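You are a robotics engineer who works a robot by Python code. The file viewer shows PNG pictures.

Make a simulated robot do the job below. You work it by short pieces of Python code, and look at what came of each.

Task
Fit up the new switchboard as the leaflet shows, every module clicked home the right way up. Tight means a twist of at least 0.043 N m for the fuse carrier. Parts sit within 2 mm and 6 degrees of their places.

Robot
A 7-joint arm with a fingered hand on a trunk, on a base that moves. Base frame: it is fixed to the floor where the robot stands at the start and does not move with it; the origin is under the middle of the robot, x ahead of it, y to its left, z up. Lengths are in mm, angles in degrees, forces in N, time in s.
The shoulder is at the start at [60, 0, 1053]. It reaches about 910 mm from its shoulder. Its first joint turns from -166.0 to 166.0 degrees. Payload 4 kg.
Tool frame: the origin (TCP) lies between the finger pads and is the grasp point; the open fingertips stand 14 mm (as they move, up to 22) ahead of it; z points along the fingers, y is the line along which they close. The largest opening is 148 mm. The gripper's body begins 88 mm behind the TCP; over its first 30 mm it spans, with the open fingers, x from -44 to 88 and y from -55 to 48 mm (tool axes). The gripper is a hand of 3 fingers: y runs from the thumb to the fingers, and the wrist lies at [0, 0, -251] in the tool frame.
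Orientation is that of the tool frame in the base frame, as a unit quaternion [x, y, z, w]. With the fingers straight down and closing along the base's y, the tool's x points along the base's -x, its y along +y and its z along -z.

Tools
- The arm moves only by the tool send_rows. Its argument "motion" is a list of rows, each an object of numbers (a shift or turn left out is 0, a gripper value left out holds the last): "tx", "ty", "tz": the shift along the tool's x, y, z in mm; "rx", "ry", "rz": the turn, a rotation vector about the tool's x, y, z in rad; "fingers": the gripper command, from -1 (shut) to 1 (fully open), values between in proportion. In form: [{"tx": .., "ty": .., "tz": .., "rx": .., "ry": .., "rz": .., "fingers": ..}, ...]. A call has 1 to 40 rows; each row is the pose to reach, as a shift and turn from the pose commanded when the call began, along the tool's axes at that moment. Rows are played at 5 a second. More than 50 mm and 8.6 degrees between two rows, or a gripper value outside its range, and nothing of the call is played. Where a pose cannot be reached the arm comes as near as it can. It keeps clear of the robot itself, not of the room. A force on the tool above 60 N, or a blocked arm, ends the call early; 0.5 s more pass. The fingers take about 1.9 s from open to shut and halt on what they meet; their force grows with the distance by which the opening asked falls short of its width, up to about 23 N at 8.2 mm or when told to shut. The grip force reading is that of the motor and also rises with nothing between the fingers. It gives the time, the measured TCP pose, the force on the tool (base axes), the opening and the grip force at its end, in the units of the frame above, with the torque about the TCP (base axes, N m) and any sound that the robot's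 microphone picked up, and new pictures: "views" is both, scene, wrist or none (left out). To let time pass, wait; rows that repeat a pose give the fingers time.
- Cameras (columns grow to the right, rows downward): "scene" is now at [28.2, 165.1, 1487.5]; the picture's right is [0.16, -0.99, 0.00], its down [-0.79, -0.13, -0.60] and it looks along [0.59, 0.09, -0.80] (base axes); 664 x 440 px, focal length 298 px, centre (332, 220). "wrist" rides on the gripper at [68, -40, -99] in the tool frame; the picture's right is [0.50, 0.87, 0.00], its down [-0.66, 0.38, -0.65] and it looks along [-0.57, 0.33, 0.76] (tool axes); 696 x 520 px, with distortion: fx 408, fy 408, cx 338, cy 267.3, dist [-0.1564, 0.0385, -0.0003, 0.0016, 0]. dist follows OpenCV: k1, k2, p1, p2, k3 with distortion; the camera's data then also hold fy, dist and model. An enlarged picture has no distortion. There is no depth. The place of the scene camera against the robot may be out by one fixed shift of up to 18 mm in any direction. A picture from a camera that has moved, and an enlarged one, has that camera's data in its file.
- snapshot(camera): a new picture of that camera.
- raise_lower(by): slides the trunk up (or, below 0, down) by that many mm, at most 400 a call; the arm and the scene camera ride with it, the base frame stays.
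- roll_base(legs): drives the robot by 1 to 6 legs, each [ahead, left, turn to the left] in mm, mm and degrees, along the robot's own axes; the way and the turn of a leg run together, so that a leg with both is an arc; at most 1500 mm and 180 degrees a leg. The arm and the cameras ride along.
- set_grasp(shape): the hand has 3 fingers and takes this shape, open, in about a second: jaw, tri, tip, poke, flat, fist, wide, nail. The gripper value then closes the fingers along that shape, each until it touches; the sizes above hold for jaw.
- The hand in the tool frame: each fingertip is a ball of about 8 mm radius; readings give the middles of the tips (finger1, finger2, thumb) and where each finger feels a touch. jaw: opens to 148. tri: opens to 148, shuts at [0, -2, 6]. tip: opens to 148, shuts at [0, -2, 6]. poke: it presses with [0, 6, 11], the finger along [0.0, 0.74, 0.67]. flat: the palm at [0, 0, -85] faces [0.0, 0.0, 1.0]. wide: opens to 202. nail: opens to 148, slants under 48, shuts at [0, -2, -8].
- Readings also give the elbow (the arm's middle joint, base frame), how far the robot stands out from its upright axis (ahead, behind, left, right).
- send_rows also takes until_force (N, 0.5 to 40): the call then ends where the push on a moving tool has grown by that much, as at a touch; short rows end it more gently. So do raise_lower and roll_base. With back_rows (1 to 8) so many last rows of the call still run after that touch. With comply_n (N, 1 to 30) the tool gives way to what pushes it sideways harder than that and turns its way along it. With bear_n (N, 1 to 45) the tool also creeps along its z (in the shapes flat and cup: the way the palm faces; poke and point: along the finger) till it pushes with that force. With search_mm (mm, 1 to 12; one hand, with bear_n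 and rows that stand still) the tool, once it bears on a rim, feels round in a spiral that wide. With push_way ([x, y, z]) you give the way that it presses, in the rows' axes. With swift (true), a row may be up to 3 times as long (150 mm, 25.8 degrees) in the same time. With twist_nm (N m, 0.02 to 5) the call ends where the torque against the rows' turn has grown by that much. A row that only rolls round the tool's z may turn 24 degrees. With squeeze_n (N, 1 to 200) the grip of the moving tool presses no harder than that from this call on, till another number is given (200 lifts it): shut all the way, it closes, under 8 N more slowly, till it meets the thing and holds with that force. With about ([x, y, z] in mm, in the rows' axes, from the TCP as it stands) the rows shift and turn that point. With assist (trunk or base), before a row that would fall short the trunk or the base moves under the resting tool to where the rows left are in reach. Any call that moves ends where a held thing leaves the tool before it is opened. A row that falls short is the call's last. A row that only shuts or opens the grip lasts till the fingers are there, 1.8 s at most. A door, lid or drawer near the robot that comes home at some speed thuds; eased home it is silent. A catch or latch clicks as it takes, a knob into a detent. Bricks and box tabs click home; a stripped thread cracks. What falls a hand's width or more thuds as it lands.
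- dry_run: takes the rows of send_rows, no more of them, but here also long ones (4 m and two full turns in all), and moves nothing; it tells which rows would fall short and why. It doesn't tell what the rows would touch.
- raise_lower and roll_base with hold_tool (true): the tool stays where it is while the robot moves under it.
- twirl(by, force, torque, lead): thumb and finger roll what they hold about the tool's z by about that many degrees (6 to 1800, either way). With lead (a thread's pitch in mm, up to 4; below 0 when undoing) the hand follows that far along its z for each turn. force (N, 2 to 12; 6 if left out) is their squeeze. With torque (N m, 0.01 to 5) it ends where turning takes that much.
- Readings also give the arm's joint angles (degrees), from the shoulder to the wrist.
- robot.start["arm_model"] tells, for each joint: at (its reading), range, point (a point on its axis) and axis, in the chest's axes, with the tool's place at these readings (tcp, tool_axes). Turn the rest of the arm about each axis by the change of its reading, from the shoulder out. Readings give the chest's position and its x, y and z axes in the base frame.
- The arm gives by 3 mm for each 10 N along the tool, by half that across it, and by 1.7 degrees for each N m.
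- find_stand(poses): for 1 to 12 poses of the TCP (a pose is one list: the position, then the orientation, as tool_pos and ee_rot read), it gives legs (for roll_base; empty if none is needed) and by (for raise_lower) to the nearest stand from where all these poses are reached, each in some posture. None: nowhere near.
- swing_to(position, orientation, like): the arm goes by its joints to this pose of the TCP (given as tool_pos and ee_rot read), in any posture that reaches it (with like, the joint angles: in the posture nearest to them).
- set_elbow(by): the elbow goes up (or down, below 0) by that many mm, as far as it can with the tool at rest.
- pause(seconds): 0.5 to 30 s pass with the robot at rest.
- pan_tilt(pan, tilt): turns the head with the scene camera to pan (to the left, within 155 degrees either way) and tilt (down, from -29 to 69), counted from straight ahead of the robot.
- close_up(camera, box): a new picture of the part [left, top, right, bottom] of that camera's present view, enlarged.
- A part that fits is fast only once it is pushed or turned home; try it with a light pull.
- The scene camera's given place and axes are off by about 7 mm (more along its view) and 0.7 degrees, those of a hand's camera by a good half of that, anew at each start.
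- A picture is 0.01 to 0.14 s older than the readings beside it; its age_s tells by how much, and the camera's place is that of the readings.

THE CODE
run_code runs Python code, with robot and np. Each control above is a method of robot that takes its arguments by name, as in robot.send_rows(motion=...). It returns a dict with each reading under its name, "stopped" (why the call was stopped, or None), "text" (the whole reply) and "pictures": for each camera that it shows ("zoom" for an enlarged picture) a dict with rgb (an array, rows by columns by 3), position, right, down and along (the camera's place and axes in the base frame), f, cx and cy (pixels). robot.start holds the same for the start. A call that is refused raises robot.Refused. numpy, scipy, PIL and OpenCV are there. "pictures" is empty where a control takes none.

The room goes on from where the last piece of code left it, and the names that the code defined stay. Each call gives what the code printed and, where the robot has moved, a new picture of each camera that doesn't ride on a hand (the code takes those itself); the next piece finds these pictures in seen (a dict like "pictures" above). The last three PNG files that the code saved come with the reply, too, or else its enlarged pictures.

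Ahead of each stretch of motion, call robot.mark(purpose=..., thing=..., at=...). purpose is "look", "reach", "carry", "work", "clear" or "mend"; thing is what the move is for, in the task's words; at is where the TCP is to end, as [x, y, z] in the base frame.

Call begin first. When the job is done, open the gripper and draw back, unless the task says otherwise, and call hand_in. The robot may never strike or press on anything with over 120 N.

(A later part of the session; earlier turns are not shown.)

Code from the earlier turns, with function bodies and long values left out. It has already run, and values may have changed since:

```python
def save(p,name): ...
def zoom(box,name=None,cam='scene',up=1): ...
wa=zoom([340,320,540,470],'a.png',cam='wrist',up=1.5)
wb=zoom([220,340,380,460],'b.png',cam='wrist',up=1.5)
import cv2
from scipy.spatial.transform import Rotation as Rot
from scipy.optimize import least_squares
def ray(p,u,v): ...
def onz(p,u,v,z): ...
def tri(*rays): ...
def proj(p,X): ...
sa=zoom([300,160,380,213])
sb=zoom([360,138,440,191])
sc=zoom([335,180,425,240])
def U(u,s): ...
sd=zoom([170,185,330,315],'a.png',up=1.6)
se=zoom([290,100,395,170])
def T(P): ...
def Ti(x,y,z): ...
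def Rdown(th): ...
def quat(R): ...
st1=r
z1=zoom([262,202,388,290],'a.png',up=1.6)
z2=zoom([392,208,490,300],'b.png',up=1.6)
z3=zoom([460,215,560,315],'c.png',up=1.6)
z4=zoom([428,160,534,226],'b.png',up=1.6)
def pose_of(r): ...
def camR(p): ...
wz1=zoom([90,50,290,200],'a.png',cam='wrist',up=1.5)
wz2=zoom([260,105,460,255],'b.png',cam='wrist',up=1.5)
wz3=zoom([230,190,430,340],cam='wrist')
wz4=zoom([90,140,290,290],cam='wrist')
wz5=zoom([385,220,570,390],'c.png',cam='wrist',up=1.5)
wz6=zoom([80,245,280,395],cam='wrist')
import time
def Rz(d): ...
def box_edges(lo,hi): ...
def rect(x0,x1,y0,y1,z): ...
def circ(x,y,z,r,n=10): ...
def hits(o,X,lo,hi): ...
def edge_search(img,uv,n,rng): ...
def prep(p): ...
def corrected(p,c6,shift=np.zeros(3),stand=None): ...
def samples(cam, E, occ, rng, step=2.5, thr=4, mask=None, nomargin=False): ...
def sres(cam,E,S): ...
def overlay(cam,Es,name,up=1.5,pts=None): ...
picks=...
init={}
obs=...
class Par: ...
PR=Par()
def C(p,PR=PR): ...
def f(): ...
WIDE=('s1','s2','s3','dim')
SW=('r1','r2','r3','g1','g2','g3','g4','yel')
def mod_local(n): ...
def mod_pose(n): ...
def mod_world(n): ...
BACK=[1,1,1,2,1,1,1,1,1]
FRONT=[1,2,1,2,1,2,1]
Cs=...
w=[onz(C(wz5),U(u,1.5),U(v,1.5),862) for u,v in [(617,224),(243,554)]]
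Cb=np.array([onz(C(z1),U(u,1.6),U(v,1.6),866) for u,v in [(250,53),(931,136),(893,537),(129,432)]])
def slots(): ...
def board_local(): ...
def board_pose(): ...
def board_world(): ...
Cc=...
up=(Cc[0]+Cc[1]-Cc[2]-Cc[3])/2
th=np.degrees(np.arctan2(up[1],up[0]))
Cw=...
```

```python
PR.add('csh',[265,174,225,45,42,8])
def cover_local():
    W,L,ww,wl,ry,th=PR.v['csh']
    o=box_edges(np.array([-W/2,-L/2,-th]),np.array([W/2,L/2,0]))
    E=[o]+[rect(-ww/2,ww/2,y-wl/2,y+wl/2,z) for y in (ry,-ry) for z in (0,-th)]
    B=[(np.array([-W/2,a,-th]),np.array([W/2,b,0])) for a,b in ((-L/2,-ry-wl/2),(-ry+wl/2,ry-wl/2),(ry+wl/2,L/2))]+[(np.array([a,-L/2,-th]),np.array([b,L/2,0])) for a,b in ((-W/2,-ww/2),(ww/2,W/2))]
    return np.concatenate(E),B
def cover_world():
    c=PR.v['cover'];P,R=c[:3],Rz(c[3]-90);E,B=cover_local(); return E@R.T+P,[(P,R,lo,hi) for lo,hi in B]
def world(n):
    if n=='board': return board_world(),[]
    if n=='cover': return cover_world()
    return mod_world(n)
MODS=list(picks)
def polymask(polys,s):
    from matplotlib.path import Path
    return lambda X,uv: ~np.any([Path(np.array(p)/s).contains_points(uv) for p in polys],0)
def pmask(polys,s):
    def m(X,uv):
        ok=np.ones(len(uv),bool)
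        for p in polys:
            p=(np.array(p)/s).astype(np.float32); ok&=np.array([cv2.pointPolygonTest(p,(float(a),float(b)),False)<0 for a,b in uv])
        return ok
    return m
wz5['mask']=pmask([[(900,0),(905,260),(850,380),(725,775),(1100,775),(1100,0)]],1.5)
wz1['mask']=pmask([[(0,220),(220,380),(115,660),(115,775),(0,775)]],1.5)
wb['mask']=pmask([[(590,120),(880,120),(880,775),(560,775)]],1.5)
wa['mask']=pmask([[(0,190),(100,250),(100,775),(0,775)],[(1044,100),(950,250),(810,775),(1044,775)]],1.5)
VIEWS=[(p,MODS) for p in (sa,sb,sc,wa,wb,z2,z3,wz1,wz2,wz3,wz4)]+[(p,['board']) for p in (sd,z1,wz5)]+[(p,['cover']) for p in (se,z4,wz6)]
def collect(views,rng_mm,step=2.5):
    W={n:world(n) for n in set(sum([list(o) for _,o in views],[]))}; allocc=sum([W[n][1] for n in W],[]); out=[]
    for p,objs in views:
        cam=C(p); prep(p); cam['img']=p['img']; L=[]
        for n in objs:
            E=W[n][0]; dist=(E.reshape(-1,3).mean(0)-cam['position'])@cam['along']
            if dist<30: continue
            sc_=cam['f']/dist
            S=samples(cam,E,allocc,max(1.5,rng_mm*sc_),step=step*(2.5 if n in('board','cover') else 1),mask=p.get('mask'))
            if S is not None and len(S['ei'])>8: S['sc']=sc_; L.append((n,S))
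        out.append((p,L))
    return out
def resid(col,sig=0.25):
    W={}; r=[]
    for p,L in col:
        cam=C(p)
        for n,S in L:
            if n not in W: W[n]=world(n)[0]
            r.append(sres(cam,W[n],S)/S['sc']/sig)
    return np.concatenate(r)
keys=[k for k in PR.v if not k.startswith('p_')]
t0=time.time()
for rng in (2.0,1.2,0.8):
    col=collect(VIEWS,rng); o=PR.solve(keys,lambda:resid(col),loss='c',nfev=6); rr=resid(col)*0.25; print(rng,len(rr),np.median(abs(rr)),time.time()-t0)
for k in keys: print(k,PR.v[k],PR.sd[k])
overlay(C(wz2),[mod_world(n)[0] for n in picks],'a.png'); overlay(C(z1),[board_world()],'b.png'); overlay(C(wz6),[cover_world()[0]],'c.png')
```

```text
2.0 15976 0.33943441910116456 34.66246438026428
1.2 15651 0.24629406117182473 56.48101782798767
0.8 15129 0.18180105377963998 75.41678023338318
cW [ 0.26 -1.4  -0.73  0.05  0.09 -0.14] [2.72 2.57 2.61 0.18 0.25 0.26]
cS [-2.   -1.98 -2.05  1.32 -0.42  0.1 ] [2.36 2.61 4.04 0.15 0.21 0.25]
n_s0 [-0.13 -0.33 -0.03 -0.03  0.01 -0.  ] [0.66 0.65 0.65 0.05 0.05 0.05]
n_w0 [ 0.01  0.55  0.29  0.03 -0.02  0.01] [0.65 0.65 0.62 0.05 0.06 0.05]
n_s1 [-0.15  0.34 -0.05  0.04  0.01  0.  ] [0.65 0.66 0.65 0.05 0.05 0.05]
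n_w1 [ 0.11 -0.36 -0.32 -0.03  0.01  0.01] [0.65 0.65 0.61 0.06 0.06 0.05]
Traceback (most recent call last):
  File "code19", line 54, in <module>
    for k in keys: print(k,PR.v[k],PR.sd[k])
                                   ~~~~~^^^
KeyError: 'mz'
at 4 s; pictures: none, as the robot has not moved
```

```python
def gn(keys,fun,iters=4,PR=PR,robust=True):
    idx=np.cumsum([0]+[len(PR.v[k]) for k in keys])
    def setx(x):
        for k,a,b in zip(keys,idx[:-1],idx[1:]): PR.v[k]=x[a:b].copy()
    x=np.concatenate([PR.v[k] for k in keys]); n=len(x)
    r0=fun(); J=np.zeros((len(r0),n))
    for i in range(n):
        xx=x.copy();xx[i]+=1e-2;setx(xx);J[:,i]=(fun()-r0)/1e-2
    setx(x)
    Hp=np.full(n,1e-4); mu=x.copy()
    for k,a,b in zip(keys,idx[:-1],idx[1:]):
        if k in PR.prior: Hp[a:b]=1/PR.prior[k][1]**2; mu[a:b]=PR.prior[k][0]
    for it in range(iters):
        r=fun(); dx=np.zeros(n)
        for j in range(8):
            w=1/(1+(r+J@dx)**2) if robust else np.ones(len(r))
            H=(J*w[:,None]).T@J+np.diag(Hp); dx=np.linalg.solve(H,-(J.T@(w*r))-Hp*(x-mu))
        x=x+dx; setx(x)
    sd=np.sqrt(np.diag(np.linalg.inv(H))); PR.sd.update({k:sd[a:b] for k,a,b in zip(keys,idx[:-1],idx[1:])})
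t0=time.time()
for rng in (1.5,1.0,0.8,0.6):
    col=collect(VIEWS,rng); gn(keys,lambda:resid(col),iters=2); rr=resid(col)*0.25; print(rng,len(rr),np.median(abs(rr)),time.time()-t0)
for k in keys: print(k,PR.v[k],PR.sd[k])
overlay(C(wz2),[mod_world(n)[0] for n in picks],'a.png'); overlay(C(z1),[board_world()],'b.png'); overlay(C(wz6),[cover_world()[0]],'c.png')
```

```text
1.5 16061 0.08921416767029719 6.963330030441284
1.0 16133 0.08410860467145544 10.799416780471802
0.8 16147 0.08075046940721649 15.238843441009521
0.6 16073 0.07940400411025476 18.905643701553345
cW [-0.17 -2.28 -1.63 -0.02 -0.05 -0.37] [2.41 2.51 2.58 0.04 0.17 0.2 ]
cS [-3.8  -0.29 -4.43  1.4  -0.33 -0.11] [1.31 1.97 3.18 0.04 0.16 0.21]
n_s0 [-0.4  -0.75 -0.25 -0.03 -0.02 -0.01] [0.6  0.6  0.53 0.04 0.04 0.04]
n_w0 [ 0.24  0.91  0.83 -0.06  0.   -0.03] [0.6  0.6  0.53 0.04 0.04 0.04]
n_s1 [-0.2   0.84  0.26  0.02  0.03  0.01] [0.6  0.6  0.54 0.04 0.04 0.04]
n_w1 [ 0.36 -0.99 -0.85  0.05  0.03  0.03] [0.6  0.6  0.53 0.04 0.04 0.04]
mz [849.32] [3.59]
msh [22.13 44.61 44.78  9.19 19.27 41.97 39.97 28.86] [0.13 0.25 0.25 0.05 0.11 0.24 0.23 0.16]
rock [17.9  37.84  2.17 11.9   2.8 ] [0.1  0.22 0.02 0.07 0.02]
sock [12.99  3.67  9.57 -9.3   2.77] [0.08 0.04 0.06 0.06 0.03]
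m_usb [668.61 328.23  46.33] [2.78 2.34 0.26]
m_r1 [587.42 295.82 -52.39] [2.34 1.98 0.27]
m_r2 [ 688.86  257.35 -174.31] [2.85 2.34 0.26]
m_s1 [721.45 206.92 -42.41] [3.01 2.46 0.26]
m_g1 [832.41 152.25  -4.97] [3.62 2.94 0.26]
m_dim [754.25 141.97 124.61] [3.2  2.62 0.26]
m_g2 [585.57 222.42 109.99] [2.3  1.92 0.26]
m_s2 [648.63 163.03  71.6 ] [2.64 2.18 0.26]
m_r3 [673.93 106.81  56.16] [2.8  2.34 0.26]
m_g3 [509.13 197.02 -27.14] [1.92 1.63 0.26]
m_fuse [568.57 144.54   8.77] [2.24 1.89 0.26]
m_blank [612.78  83.55  74.91] [2.51 2.15 0.26]
m_green [648.65  42.37  12.25] [2.73 2.36 0.26]
m_g4 [704.55   1.26  36.7 ] [3.07 2.67 0.26]
m_s3 [761.37  61.58 142.58] [3.29 2.75 0.26]
m_yel [ 841.6    49.62 -155.53] [3.73 3.09 0.26]
board [420.93 459.16 863.88  40.4 ] [1.87 1.94 3.54 0.26]
bsh [260.27 170.7   22.54   2.29  40.97  42.08   9.  ] [  1.47   0.97   0.13   0.03   0.23   0.24 100.  ]
cover [939.24 290.1  835.5   36.34] [4.21 3.4  3.64 0.26]
csh [268.9  178.85 226.96  46.07  42.05   7.37] [1.52 1.01 1.28 0.26 0.24 0.05]
at 4 s; pictures: a.png, b.png, c.png
```

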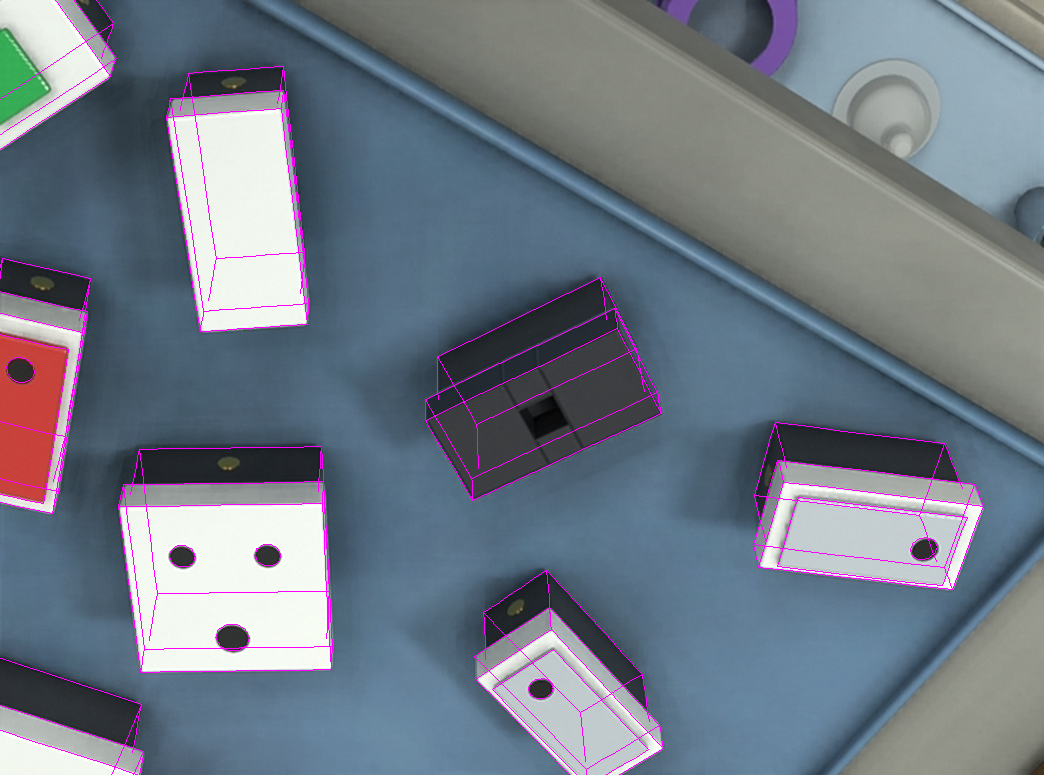

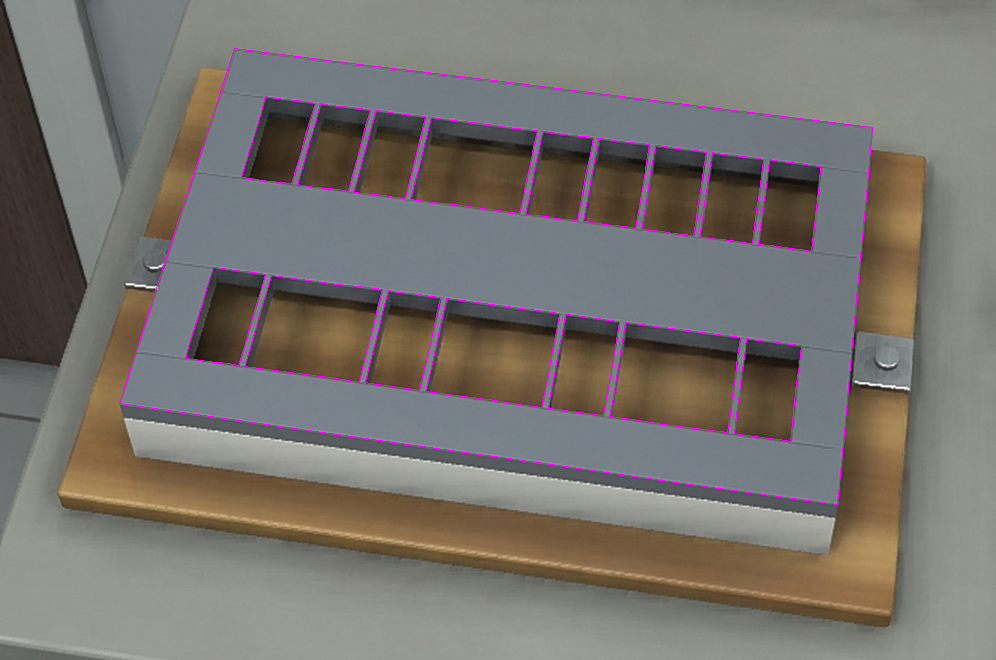

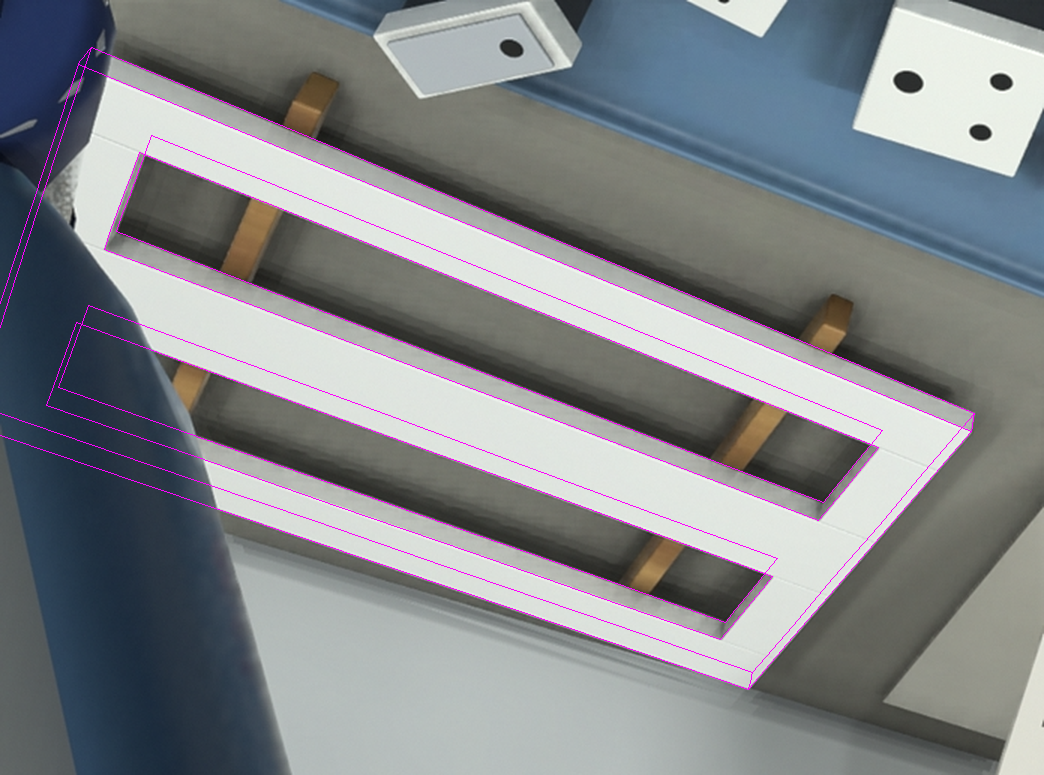

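```python
PR.prior['bsh']=(np.array([260,170,22.5,2.3,41,42,9.]),np.array([5,5,0.02,1,1,1,1.]))
gn(keys,lambda:resid(col),iters=2); print(PR.v['mz'],PR.v['board'],PR.v['cW'],PR.sd['cW'])
sn=robot.snapshot(camera='wrist'); print(sn.keys(), sn['text'])
LAST=[st1]
def cur(): return pose_of(LAST[0])
def yaw_of(R): return np.degrees(np.arctan2(R[1,1],R[0,1]))
def fv(w): return float(np.clip(2*w/148-1,-1,1))
def to_rows(poses,base=None):
    P0,R0=base if base is not None else cur(); rows=[]
    for P,R,f in poses:
        t=R0.T@(P-P0); rv=Rot.from_matrix(R0.T@R).as_rotvec()
        row=dict(tx=t[0],ty=t[1],tz=t[2],rx=rv[0],ry=rv[1],rz=rv[2]); row={k:round(float(v),5) for k,v in row.items()}
        if f is not None: row['fingers']=round(float(f),4)
        rows.append(row)
    return rows
def smooth(x): x=np.clip(x,0,1); return x*x*(3-2*x)
def arc(P1,th1,lift=0,drop=0,zmid=None,f1=None,f0=None,vmax=42,wmax=8.0,base=None,R1=None,dth=None,fspan=(0.15,0.8)):
    """flowing path: straight up by lift, over, straight down by drop; turns while over."""
    P0,R0=base if base is not None else cur(); P1=np.array(P1,float); th0=yaw_of(R0)
    if dth is None: dth=(th1-th0+180)%360-180
    R1=Rdown(th0+dth) if R1 is None else R1
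    A=P0+[0,0,lift]; B=P1+[0,0,drop]; zt=max(A[2],B[2])+ (15 if (lift or drop) else 0) if zmid is None else zmid
    c1=A.copy(); c2=B.copy()
    c1=np.r_[A[:2],zt] if lift else A+(B-A)/3
    c2=np.r_[B[:2],zt] if drop else B+(A-B)/3
    s=np.linspace(0,1,200)[:,None]; mid=(1-s)**3*A+3*(1-s)**2*s*c1+3*(1-s)*s**2*c2+s**3*B
    pts=np.concatenate([np.linspace(P0,A,30),mid,np.linspace(B,P1,30)]); u=np.r_[np.zeros(30),s[:,0],np.ones(30)]
    lin=np.linspace(0,1,200); uu=np.r_[np.zeros(30),0.5*lin+0.5*smooth(lin),np.ones(30)]
    e0=Rot.from_matrix(Rdown(th0).T@R0).as_rotvec(); e1=Rot.from_matrix(Rdown(th0+dth).T@R1).as_rotvec()
    ds=np.linalg.norm(np.diff(pts,axis=0),axis=1); L=np.r_[0,np.cumsum(ds)]
    v=np.minimum(vmax,np.minimum(np.sqrt(2*11*L+5**2),np.sqrt(2*8*(L[-1]-L)+4**2)))[1:]
    ang=np.hypot(dth,np.degrees(np.linalg.norm(e1-e0)))
    dt=np.maximum(ds/v,ang*np.diff(uu)/wmax); Tt=np.r_[0,np.cumsum(dt)+1e-9*np.arange(len(dt))]; n=max(2,int(np.ceil(Tt[-1])))
    out=[]
    if f0 is None: f0=fv(LAST[0]['grip_width'])
    for t in np.linspace(0,Tt[-1],n+1)[1:]:
        P=np.array([np.interp(t,Tt,pts[:,i]) for i in range(3)]); a=np.interp(t,Tt,uu)
        R=Rdown(th0+dth*a)@Rot.from_rotvec(e0*(1-a)+e1*a).as_matrix()
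        f=None if f1 is None else f0+(f1-f0)*np.clip((a-fspan[0])/(fspan[1]-fspan[0]),0,1)
        out.append((P,R,f))
    return out
def brief(r):
    skip=('elbow','trunk travel','robot x','stands out','chest','head pan','shape')
    print(' | '.join(l for l in r['text'].split('\n') if not l.startswith(skip)))
def send(rows,quiet=False,**kw):
    r=robot.send_rows(motion=rows,**kw); LAST[0]=r
    if not quiet: brief(r)
    return r
def tips(P,th,r):
    R=Rdown(th); return np.array([P+R@np.array([r*np.cos(a),r*np.sin(a),0]) for a in np.radians([30,150,270])])
def dist_mod(n,X):
    P,R=mod_pose(n); W=PR.v['msh'][1 if n in WIDE else 0]; L=PR.v['msh'][2]
    l=np.abs((np.atleast_2d(X)-P)@R)[:,:2]-[W/2,L/2]; return np.linalg.norm(np.maximum(l,0),axis=1)+np.minimum(l.max(1),0)
orange=tri(ray(C(wz1),U(303,1.5),U(188,1.5)),ray(C(z3),U(777,1.6),U(569,1.6))); blue=tri(ray(C(sb),U(450,1.6),U(143,1.6)),ray(C(wb),U(540,1.5),U(632,1.5))); print(orange,blue)
order=['s2','s1','s3','r1','r3','r2','usb','g3','g2','g4','dim','g1','yel','green','fuse','blank']
for i,n in enumerate(order):
    x,y,th=PR.v['m_'+n]; o=[]
    for k in ((0,90,180,270) if n in WIDE else (0,180)):
        d,rr=(0,41) if n in WIDE else (6,30)
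        P=np.array([x,y,0])-d*Rdown(th+k)[:,1]; t=tips(P,th+k,rr)
        o.append((k,round((th+k-40+180)%360-180+40),round(min([dist_mod(m,t).min() for m in order[i+1:]]+[99,np.linalg.norm((t-orange[0])[:,:2],axis=1).min()-9,np.linalg.norm((t-blue[0])[:,:2],axis=1).min()-13])-8,1)))
    print(n,o)
```

```text
[849.99] [420.55 458.71 864.53  40.4 ] [ 0.5  -2.03 -1.46 -0.02 -0.05 -0.37] [1.3  2.39 2.53 0.04 0.17 0.2 ]
dict_keys(['stopped', 'text', 'taken', 'pictures']) taken
(array([738.06, -31.49, 837.89]), [0.07558229488611927, 0.07558229488624454]) (array([874.67,  93.52, 831.99]), [0.48720707914656364, 0.4872070791465188])
s2 [(0, 72, np.float64(13.1)), (90, 162, np.float64(13.2)), (180, -108, np.float64(-6.5)), (270, -18, np.float64(4.0))]
s1 [(0, -42, np.float64(3.8)), (90, 48, np.float64(-5.8)), (180, 138, np.float64(1.7)), (270, -132, np.float64(2.4))]
s3 [(0, 143, np.float64(9.3)), (90, -127, np.float64(27.1)), (180, -37, np.float64(22.8)), (270, 53, np.float64(3.7))]
r1 [(0, -52, np.float64(21.4)), (180, 128, np.float64(21.0))]
r3 [(0, 56, np.float64(13.5)), (180, -124, np.float64(13.3))]
r2 [(0, 186, np.float64(19.3)), (180, 6, np.float64(30.6))]
usb [(0, 46, np.float64(69.8)), (180, -134, 91)]
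g3 [(0, -27, np.float64(35.2)), (180, 153, np.float64(20.7))]
g2 [(0, 110, np.float64(22.9)), (180, -70, np.float64(41.3))]
g4 [(0, 37, np.float64(4.2)), (180, 217, np.float64(10.0))]
dim [(0, 125, np.float64(33.5)), (90, 215, np.float64(14.9)), (180, -55, np.float64(6.1)), (270, 35, np.float64(17.8))]
g1 [(0, -5, np.float64(27.8)), (180, 175, np.float64(35.2))]
yel [(0, 204, np.float64(7.7)), (180, 24, np.float64(19.2))]
green [(0, 12, np.float64(16.6)), (180, 192, np.float64(6.3))]
fuse [(0, 9, np.float64(21.1)), (180, 189, np.float64(34.1))]
blank [(0, 75, 91), (180, -105, 91)]
at 4 s; pictures: none, as the robot has not moved
```

```python
x,y,th=PR.v['m_s2']
robot.mark(purpose='reach',thing='socket module',at=[float(x),float(y),859.])
path=arc([x,y,895],th,drop=15,f1=fv(68),zmid=990)
print(len(path)); rows=to_rows(path); print(robot.dry_run(motion=rows)['text'])
r=send(rows,views='wrist'); w2=r['pictures']['wrist']; save(w2,'a.png')
P,R=pose_of(r); print(R.T@(w2['position']-P), Rot.from_matrix(R.T@camR(w2)).as_rotvec(degrees=True), P-[x,y,895], yaw_of(R)-th)
```

```text
12
every row is in reach
fingertips at the last pose, as now bent (base frame): [[593.0, 224.0, 891.0], [727.0, 180.0, 891.0], [622.0, 85.0, 891.0]]
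t: 6.7 | tool_pos: [646.2, 162.7, 896.7] | ee_rot: [0.158, 0.987, -0.001, -0.002] | contact_force: [0.4, -0.2, 0.6] | moment: [-0.01, 0.01, 0.02] | grip_width: 64.6 | finger_force: 0.0 | fingertips: [[34.9, 20.1, 6.2], [-35.4, 20.2, 6.4], [-0.8, -40.6, 6.9]] | joint angles: [8.0, 33.3, -7.7, 110.3, 7.0, 36.9, -51.7] | joints allow a turn about the tool's z of: [270.0, -180.0]
[ 67.63 -39.94 -98.95] [-37.09 -21.37  57.27] [-1.64 -0.42  1.7 ] 0.21483296720387557
at 7 s; pictures: scene, a.png
```

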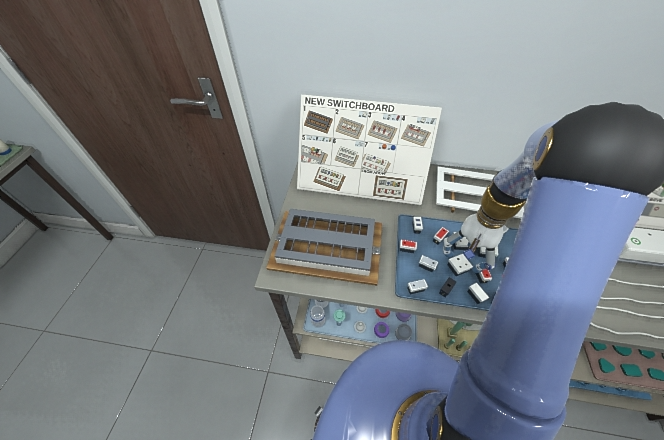

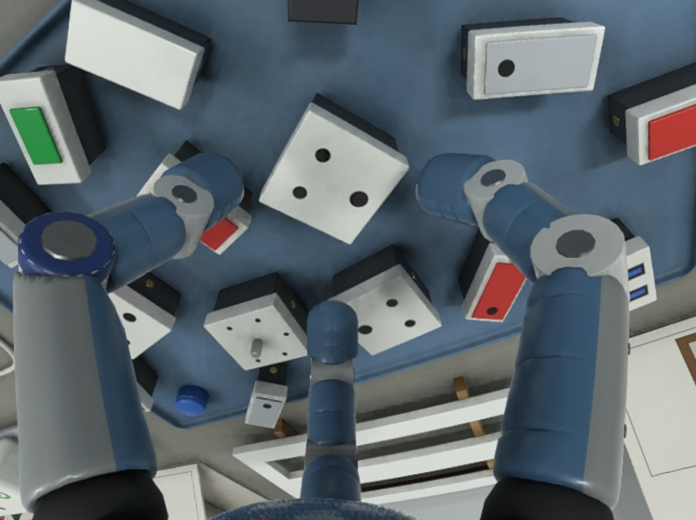

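```python
print(r['text'])
MOUNT_P=np.array([67.7,-39.8,-99.0]); MOUNT_R=Rot.from_rotvec([-37.0,-21.33,57.3],degrees=True).as_matrix()
def tool_from_cam(p):
    R=camR(p)@MOUNT_R.T; return p['position']-R@MOUNT_P,R
def finger_caps(r):
    caps=[]
    for t in np.array(r['fingertips']):
        rad=np.hypot(*t[:2]); d=np.r_[t[:2]/rad,0]
        k1=t+d*(8+ (82-rad)*0.16)+[0,0,-19]; k2=d*(45+rad*0.3)+[0,0,-50]; k3=d*38+[0,0,-95]
        caps+=[(t,k1,11.5),(k1,k2,12),(k2,k3,14)]
    return caps
def fmask(p,r):
    caps=finger_caps(r); P,R=tool_from_cam(p); o=p['position']
    pts=np.concatenate([np.linspace(a,b,7) for a,b,_ in caps])@R.T+P-o; rad=np.repeat([c[2] for c in caps],7)
    def m(X,uv):
        d=X-o; L=np.linalg.norm(d,axis=1); d=d/L[:,None]; s=np.clip(d@pts.T,0,L[:,None])
        dist2=(pts**2).sum(1)[None]-2*s*(d@pts.T)+s*s
        return (dist2>rad[None]**2).all(1)
    return m
NS=[2]
def wshot(r,boxes=(),full=True):
    name='w%d'%NS[0]; NS[0]+=1; PR.add('n_'+name,np.zeros(6),[.7,.7,.7,.08,.08,.08]); out=[]
    if full: out.append(r['pictures']['wrist'] if 'wrist' in r.get('pictures',{}) else robot.snapshot(camera='wrist')['pictures']['wrist'])
    for b in boxes: out.append(zoom([int(v) for v in b],cam='wrist'))
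    for p in out: p['kind']='W';p['shot']=name;p['mask']=fmask(p,r);p['r']=r
    return out
V2=wshot(r,[(220,60,460,260),(440,0,690,190),(180,220,460,430),(0,0,250,190)])
def showmask(p,name,Es=()):
    H,W=p['rgb'].shape[:2]; g=np.array([(u,v) for u in range(4,W,8) for v in range(4,H,8)],float)
    X=np.array([ray(p,*x)[0]+ray(p,*x)[1]*200 for x in g]); ok=p['mask'](X,g); overlay(C(p),Es,name,pts=g[~ok])
showmask(V2[0],'a.png',[mod_world(n)[0] for n in MODS])
```

```text
t: 6.7
tool_pos: [646.2, 162.7, 896.7]
ee_rot: [0.158, 0.987, -0.001, -0.002]
contact_force: [0.4, -0.2, 0.6]
moment: [-0.01, 0.01, 0.02]
grip_width: 64.6
finger_force: 0.0
shape: jaw
fingertips: [[34.9, 20.1, 6.2], [-35.4, 20.2, 6.4], [-0.8, -40.6, 6.9]]
joint angles: [8.0, 33.3, -7.7, 110.3, 7.0, 36.9, -51.7]
elbow: [439.3, 82.4, 1384.0]
joints allow a turn about the tool's z of: [270.0, -180.0]
trunk travel left (down, up): [-558.0, 32.0]
robot x, y, heading: [210.9, -63.7, 40.2]
stands out: [553.0, 345.0, 338.0, 322.0]
chest position: [210.1, -68.5, 1122.3]
chest axes: [[0.7632, 0.6462, -0.0001], [-0.6462, 0.7632, -0.0001], [0.0001, 0.0001, 1.0]]
head pan, tilt: [9.1, 53.4]
at 7 s; pictures: a.png
```

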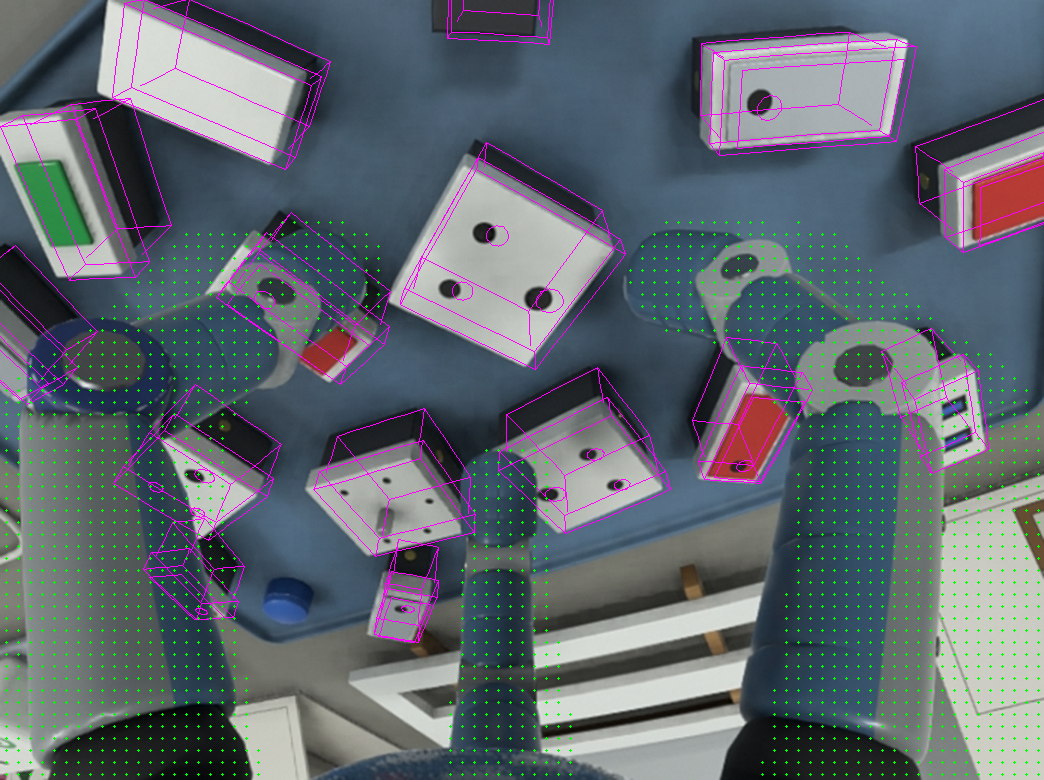

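```python
def localize(V,objs,rngs=(4,2.5,1.2,0.7),verbose=True):
    k='n_'+V[0]['shot']; pr=PR.prior[k]; PR.prior[k]=(pr[0],np.array([8,8,8,1,1,1.]))
    for i,rng in enumerate(rngs):
        col=collect([(p,objs) for p in V],rng); gn([k],lambda:resid(col,sig=max(0.2,rng/4)),iters=2)
    rr=resid(col,1); PR.prior[k]=pr
    if verbose: print('loc',k,PR.v[k],len(rr),np.median(abs(rr)).round(3))
    return col
col2=localize(V2,MODS)
COL=col+col2
keys=[k for k in PR.v if not k.startswith('p_')]
gn(keys,lambda:resid(COL),iters=3)
COL=collect(VIEWS+[(p,MODS) for p in V2],0.6); gn(keys,lambda:resid(COL),iters=2)
for k in keys:
    if not k.startswith('m_') or k=='m_s2': print(k,PR.v[k],PR.sd[k])
overlay(C(V2[1]),[mod_world(n)[0] for n in MODS],'a.png')
def true_tool(p):
    cam=C(p); c=PR.v['cW']; Rn=camR(cam)@Rot.from_rotvec(np.radians(c[3:])).as_matrix().T; pos=cam['position']-Rn@c[:3]
    R=Rn@MOUNT_R.T; return pos-R@MOUNT_P,R
P,R=true_tool(V2[0]); print(P,yaw_of(R), R.T@(mod_pose('s2')[0]-P))
```

```text
loc n_w2 [ 0.71  3.81 -0.9  -0.13 -0.05 -0.  ] 2607 0.097
cW [ 2.85 -3.04 -2.4  -0.02 -0.22 -0.21] [0.84 1.99 2.26 0.04 0.08 0.08]
cS [-5.36  0.32 -4.18  1.39 -0.19  0.08] [1.08 1.92 2.48 0.04 0.07 0.09]
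n_s0 [-0.62 -1.   -0.15 -0.03 -0.02 -0.01] [0.58 0.59 0.5  0.04 0.04 0.04]
n_w0 [-0.24  0.22  1.18 -0.04  0.02 -0.03] [0.53 0.53 0.41 0.04 0.04 0.04]
n_s1 [-0.2   1.18  0.16  0.02  0.03  0.01] [0.6  0.57 0.5  0.04 0.04 0.04]
n_w1 [ 0.37 -1.13 -0.73  0.06  0.06  0.03] [0.59 0.59 0.42 0.04 0.04 0.04]
mz [850.64] [2.93]
msh [22.05 44.48 44.65  9.18 19.2  41.82 39.84 28.8 ] [0.02 0.04 0.04 0.01 0.02 0.05 0.04 0.03]
rock [17.84 37.74  2.15 11.86  2.8 ] [0.02 0.04 0.01 0.03 0.02]
sock [12.97  3.69  9.52 -9.27  2.78] [0.04 0.03 0.03 0.03 0.02]
m_s2 [645.93 161.75  71.38] [0.82 0.85 0.11]
board [420.07 457.93 865.17  40.17] [1.04 0.85 2.93 0.1 ]
bsh [259.52 170.19  22.48   2.29  40.85  41.96   9.  ] [0.21 0.14 0.02 0.03 0.05 0.04 1.  ]
cover [936.17 287.28 836.85  36.11] [0.96 1.15 2.93 0.1 ]
csh [268.11 178.3  226.29  45.94  41.93   7.35] [0.22 0.16 0.19 0.05 0.04 0.03]
n_w2 [ 0.69  0.73 -0.46 -0.1  -0.03 -0.01] [0.6  0.64 0.42 0.04 0.04 0.04]
[647.12 163.16 896.35] 71.82290286105783 [ 0.64 -1.57 45.71]
at 7 s; pictures: a.png
```

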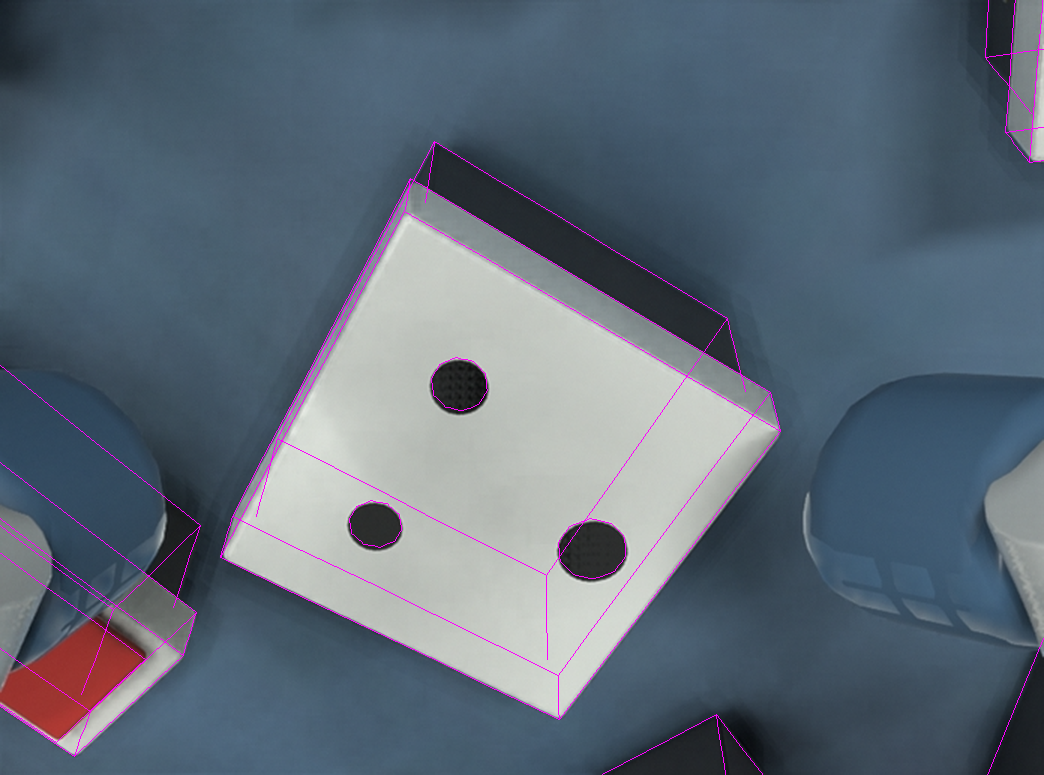

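```python
def ballE(cam,X,rad):
    d=X-cam['position'];d/=np.linalg.norm(d);a=np.cross(d,[0,0,1.]);a/=np.linalg.norm(a);b=np.cross(d,a)
    t=np.linspace(0,2*np.pi,25);Pp=X+rad*(np.cos(t)[:,None]*a+np.sin(t)[:,None]*b);return np.stack([Pp[:-1],Pp[1:]],1)
p=zoom([150,120,530,400],cam='wrist'); p['kind']='W';p['shot']='w2'
P,R=true_tool(p); overlay(C(p),[ballE(C(p),P+R@np.array(t),8) for t in r['fingertips']],'a.png',up=1.8)
ps=zoom([440,205,520,290],'b.png',up=1.5); ps['kind']='S';ps['shot']='s1'; print(ps['position'],z1['position'])
overlay(C(ps),[ballE(C(ps),P+R@np.array(t),8) for t in r['fingertips']]+[mod_world('s2')[0]],'b.png',up=1.8)
```

```text
[ 124.    76.8 1557.5] [ 123.8   76.7 1557.5]
at 7 s; pictures: a.png, b.png
```

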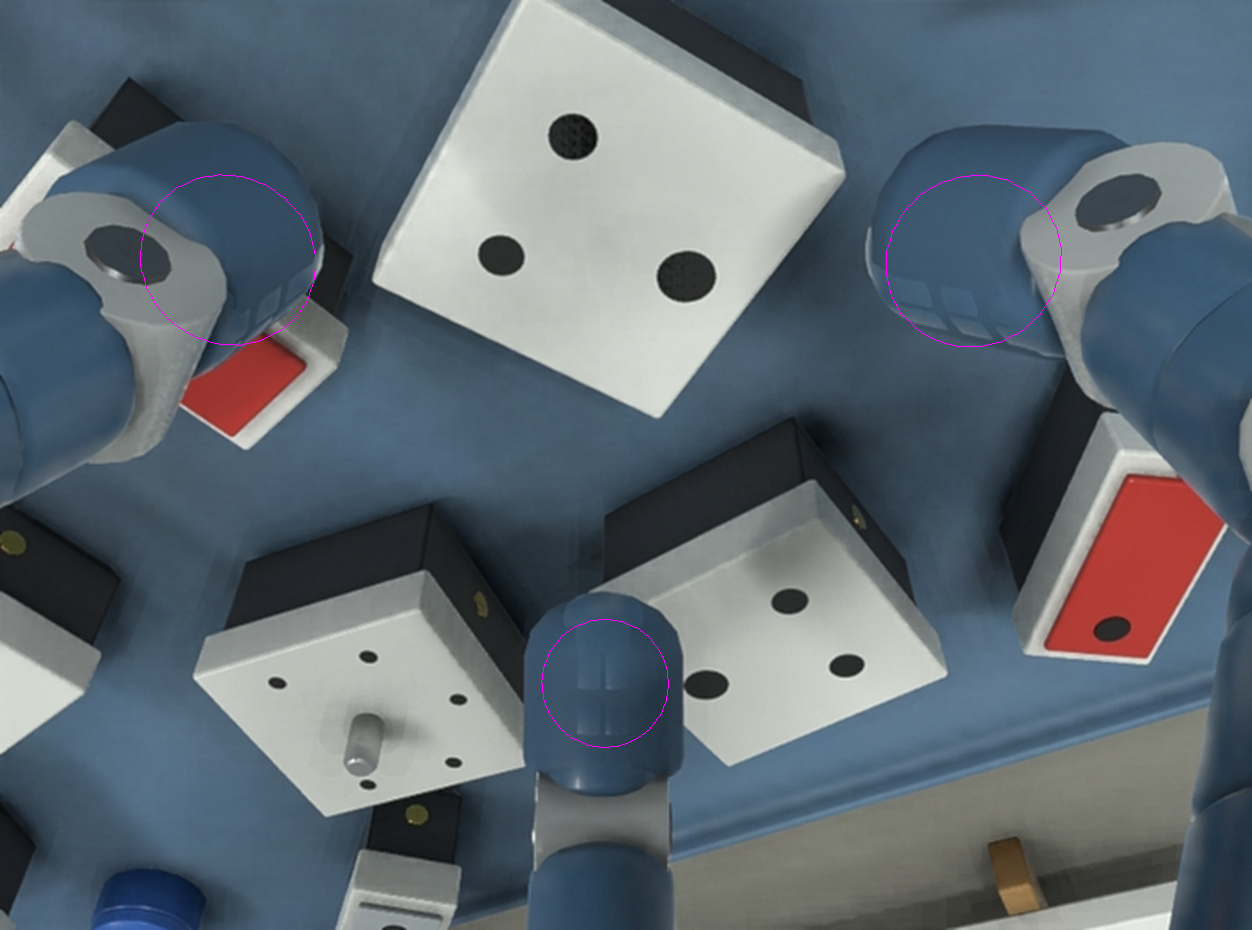

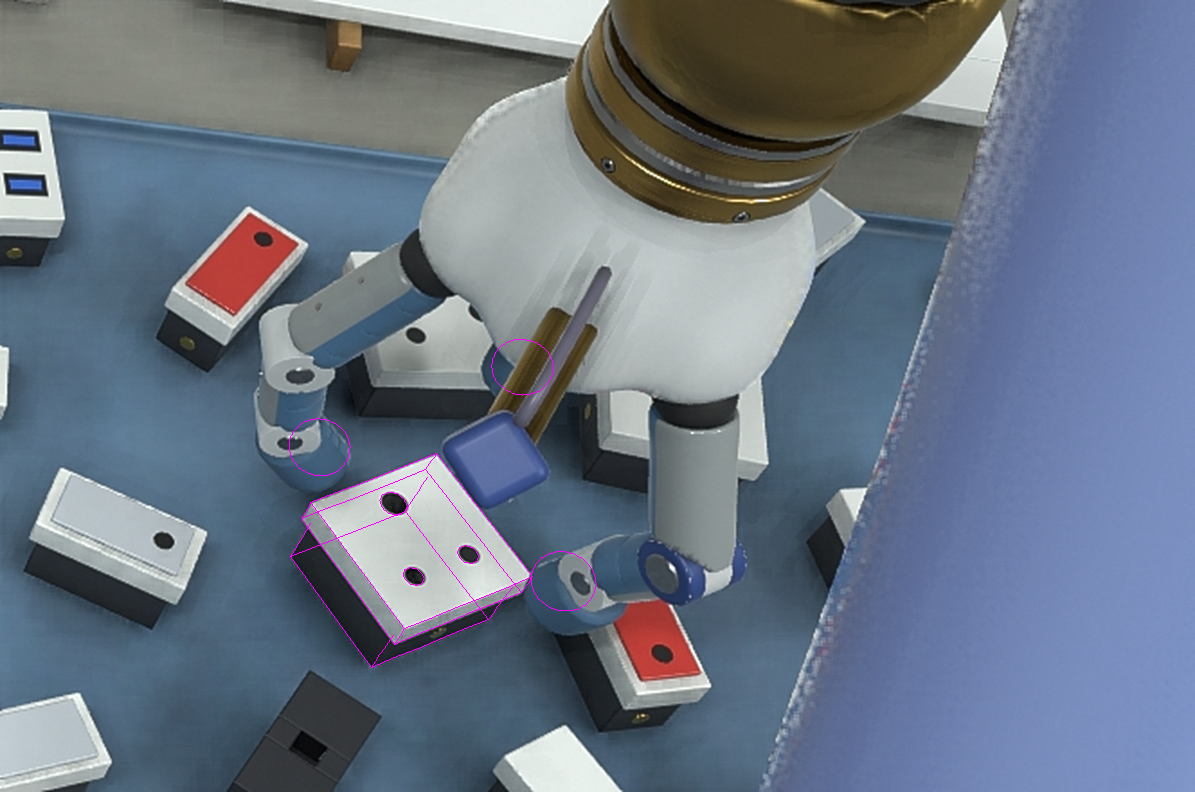

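```python
def rel_rows(d,rv=(0,0,0),fr=None,f=None,lead=0.5):
    d=np.array(d,float); rv=np.array(rv,float)
    if fr is None:
        n=max(2,int(np.ceil(np.sqrt(np.linalg.norm(d)/3.0)))); fr=[float(smooth(i/n)*0.6+0.4*(1-(1-i/n)**2)) for i in range(1,n+1)]
    rows=[]
    for a in fr:
        b=min(1,a/lead)
        row=dict(tx=d[0]*b,ty=d[1]*b,tz=d[2]*a,rx=rv[0]*b,ry=rv[1]*b,rz=rv[2]*b); row={k:round(float(v),5) for k,v in row.items()}
        if f is not None: row['fingers']=f
        rows.append(row)
    return rows
P,R=true_tool(V2[0]); Pm,Rm=mod_pose('s2'); Rt=Rdown(PR.v['m_s2'][2]); Pt=Pm-Rt@np.array([0,1,2.])
rows=rel_rows(R.T@(Pt-P),Rot.from_matrix(R.T@Rt).as_rotvec()); rows.append(dict(rows[-1],fingers=-1)); print(rows)
r=send(rows,squeeze_n=10,views='wrist'); V3=wshot(r,[(170,130,510,385)]); save(V3[0],'a.png'); save(V3[1],'b.png'); print(Pt)
```

```text
[{'tx': 0.35065, 'ty': -1.38654, 'tz': 11.74792, 'rx': -0.00168, 'ry': -0.0006, 'rz': 0.00414}, {'tx': 0.65237, 'ty': -2.57962, 'tz': 26.22791, 'rx': -0.00313, 'ry': -0.00112, 'rz': 0.00771}, {'tx': 0.65237, 'ty': -2.57962, 'tz': 38.52224, 'rx': -0.00313, 'ry': -0.00112, 'rz': 0.00771}, {'tx': 0.65237, 'ty': -2.57962, 'tz': 43.71318, 'rx': -0.00313, 'ry': -0.00112, 'rz': 0.00771}, {'tx': 0.65237, 'ty': -2.57962, 'tz': 43.71318, 'rx': -0.00313, 'ry': -0.00112, 'rz': 0.00771, 'fingers': -1}]
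t: 9.2 | tool_pos: [645.9, 160.1, 852.5] | ee_rot: [0.161, 0.987, 0.003, 0.002] | contact_force: [-0.5, -0.3, 0.5] | moment: [-0.01, 0.05, 0.01] | grip_width: 44.5 | finger_force: 10.3 | fingertips: [[27.6, 15.0, 6.5], [-27.7, 15.0, 5.7], [-0.4, -28.4, 5.9]] | touch: [[21.6, 15.4, 6.0], [-21.7, 14.9, 6.3], [1.0, -23.3, 6.5]] | joint angles: [9.3, 38.6, -6.4, 111.1, 8.2, 30.4, -52.4] | joints allow a turn about the tool's z of: [270.0, -180.0]
[645.61 160.8  852.64]
at 9 s; pictures: scene, a.png, b.png
```

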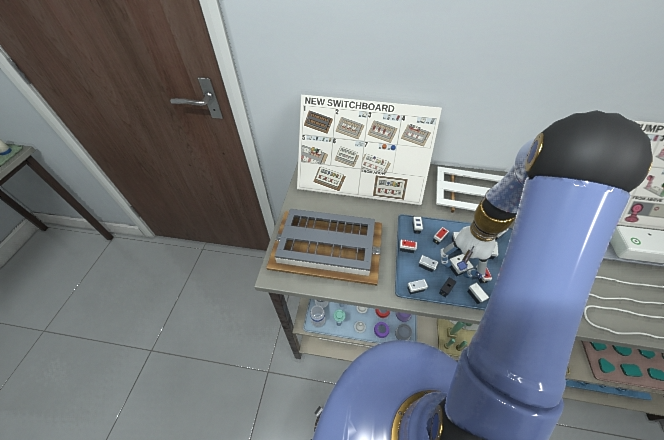

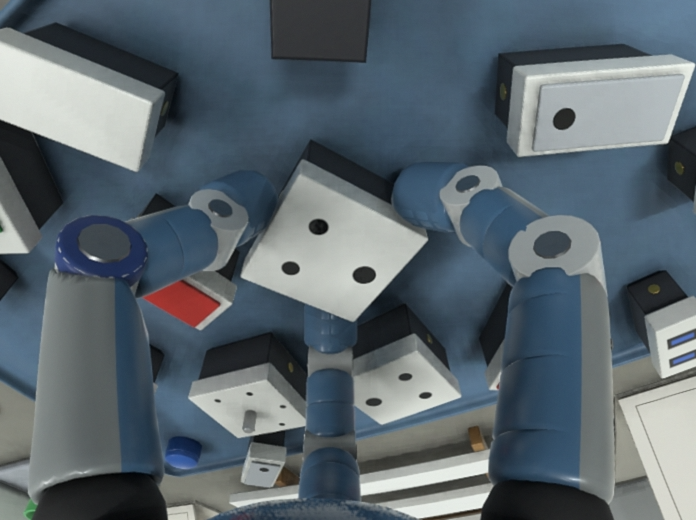

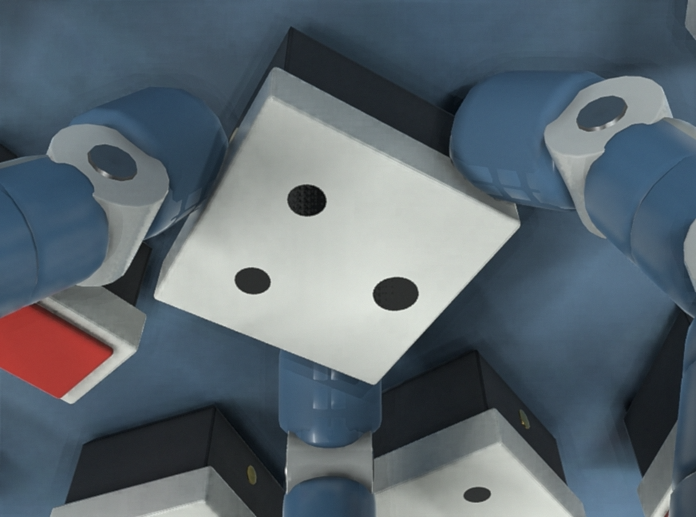

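```python
def toolcam(p):
    q=dict(p); q['position']=MOUNT_P.copy(); q['right'],q['down'],q['along']=MOUNT_R.T; prep(p); q['img']=p['img']
    m=fmask(q,p['r']); q=corrected(q,PR.v['cW']); q['mask']=m; return q
def fit_local(V,E,B,P0,R0,rngs=(2.5,1.5,0.8,0.5),step=1.5,extra_occ=(),sig=(10,10,10,5,5,10),cams=None):
    """pose in the tool frame of a model with edges E and boxes B"""
    cams=[toolcam(p) for p in V] if cams is None else cams
    Q=Par(); Q.sd={}; Q.add('x',np.zeros(6),sig)
    def pose(): x=Q.v['x']; return P0+x[:3],R0@Rot.from_rotvec(np.radians(x[3:])).as_matrix()
    for rng in rngs:
        P,R=pose(); Ew=E@R.T+P; L=[]
        for c in cams:
            sc_=c['f']/max(60,((P-c['position'])@c['along']))
            S=samples(c,Ew,[(P,R,lo,hi) for lo,hi in B]+list(extra_occ),max(1.5,rng*sc_),step=step,mask=c.get('mask'))
            if S is not None: L.append((c,S,sc_))
        def f():
            P,R=pose(); Ew=E@R.T+P; return np.concatenate([sres(c,Ew,S)/s/max(0.15,rng/4) for c,S,s in L])
        gn(['x'],f,iters=3,PR=Q)
    rr=f()*max(0.15,rng/4); P,R=pose()
    return P,R,(len(rr),float(np.median(abs(rr)).round(3)))
FLIP=np.diag([-1.,1,-1])   # module axes in the tool frame when its 'up' end points along tool y
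def show_tool(p,items,name,up=1.5): overlay(toolcam(p),[E@R.T+P for E,P,R in items],name,up=up)
E,B=mod_local('s2'); Ph,Rh,q=fit_local(V3,E,B,np.array([0,0,2.]),FLIP); print(Ph,Rot.from_matrix(Rh@FLIP.T).as_rotvec(degrees=True),q)
show_tool(V3[1],[(E,Ph,Rh)],'a.png')
MAT=[m for m in MODS if m!='s2']
localize(V3,MAT); P,R=true_tool(V3[0]); print(P,yaw_of(R),P+R@Ph,mod_pose('s2')[0])
```

```text
[-1.05 -0.21  1.55] [ 0.37 -0.21  0.2 ] (391, 0.077)
loc n_w3 [-0.99  0.47  0.04 -0.01  0.02 -0.01] 1126 0.093
[645.67 161.33 852.62] 71.29957956903759 [646.61 160.8  851.08] [645.93 161.75 850.64]
at 9 s; pictures: a.png
```

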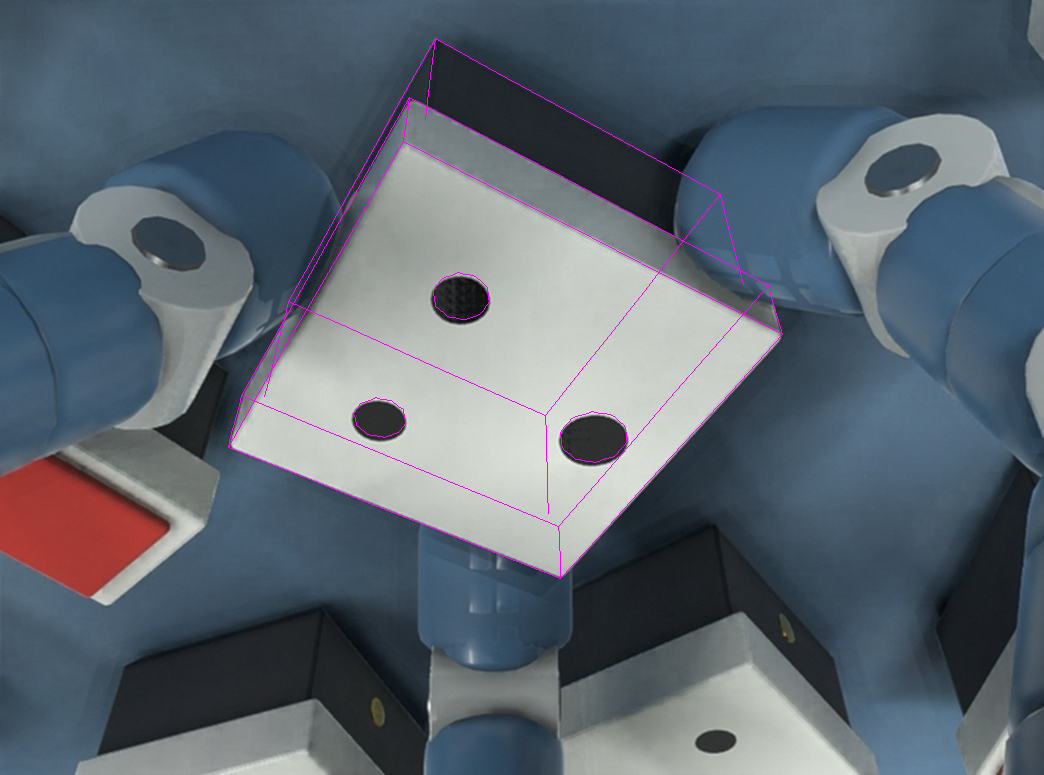

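```python
def slot_pose(s):
    P,R=board_pose(); x,y,_,_=slots()[s]; return P+R@np.array([x,y,0]),R
def tool_for(Pobj,Robj,Ph,Rh):
    R=Robj@Rh.T; return Pobj-R@Ph,R
Ps,Rs=slot_pose('F2'); Pt,Rt=tool_for(Ps+[0,0,29+10],Rs,Ph,Rh); print(Pt,yaw_of(Rt))
robot.mark(purpose='carry',thing='socket module',at=[float(v) for v in Pt-[0,0,18]])
path=arc(Pt,yaw_of(Rt),lift=40,drop=8,zmid=945,R1=Rt); print(len(path), np.array([p[0] for p in path]))
r=send(to_rows(path),views='wrist'); V4=wshot(r,[(170,60,510,385)]); save(V4[0],'a.png'); save(V4[1],'b.png')
```

```text
[343.99 483.33 905.72] 40.36632092547819
16 [[645.9  160.1  863.97]
 [645.9  160.1  885.88]
 [633.77 173.08 909.25]
 [607.23 201.5  920.12]
 [579.6  231.08 926.34]
 [551.78 260.87 930.37]
 [523.87 290.74 932.98]
 [495.93 320.65 934.49]
 [467.97 350.59 935.03]
 [440.01 380.52 934.61]
 [412.07 410.43 933.09]
 [386.6  437.7  930.38]
 [366.38 459.35 926.66]
 [351.53 475.26 921.71]
 [343.99 483.33 913.16]
 [343.99 483.33 905.72]]
t: 12.7 | tool_pos: [345.4, 485.7, 904.2] | ee_rot: [0.42, 0.907, 0.002, 0.001] | contact_force: [0.2, -0.2, -0.4] | moment: [-0.01, 0.03, 0.03] | grip_width: 44.2 | finger_force: 9.9 | fingertips: [[27.6, 15.0, 6.5], [-26.7, 15.0, 6.6], [0.5, -27.0, 5.1]] | touch: [[21.3, 15.4, 6.0], [-21.7, 15.1, 5.3], [0.2, -21.5, 4.6]] | joint angles: [-47.5, 43.4, -11.1, 89.1, 10.1, 48.3, 32.6] | joints allow a turn about the tool's z of: [170.0, -250.0]
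at 13 s; pictures: scene, a.png, b.png
```

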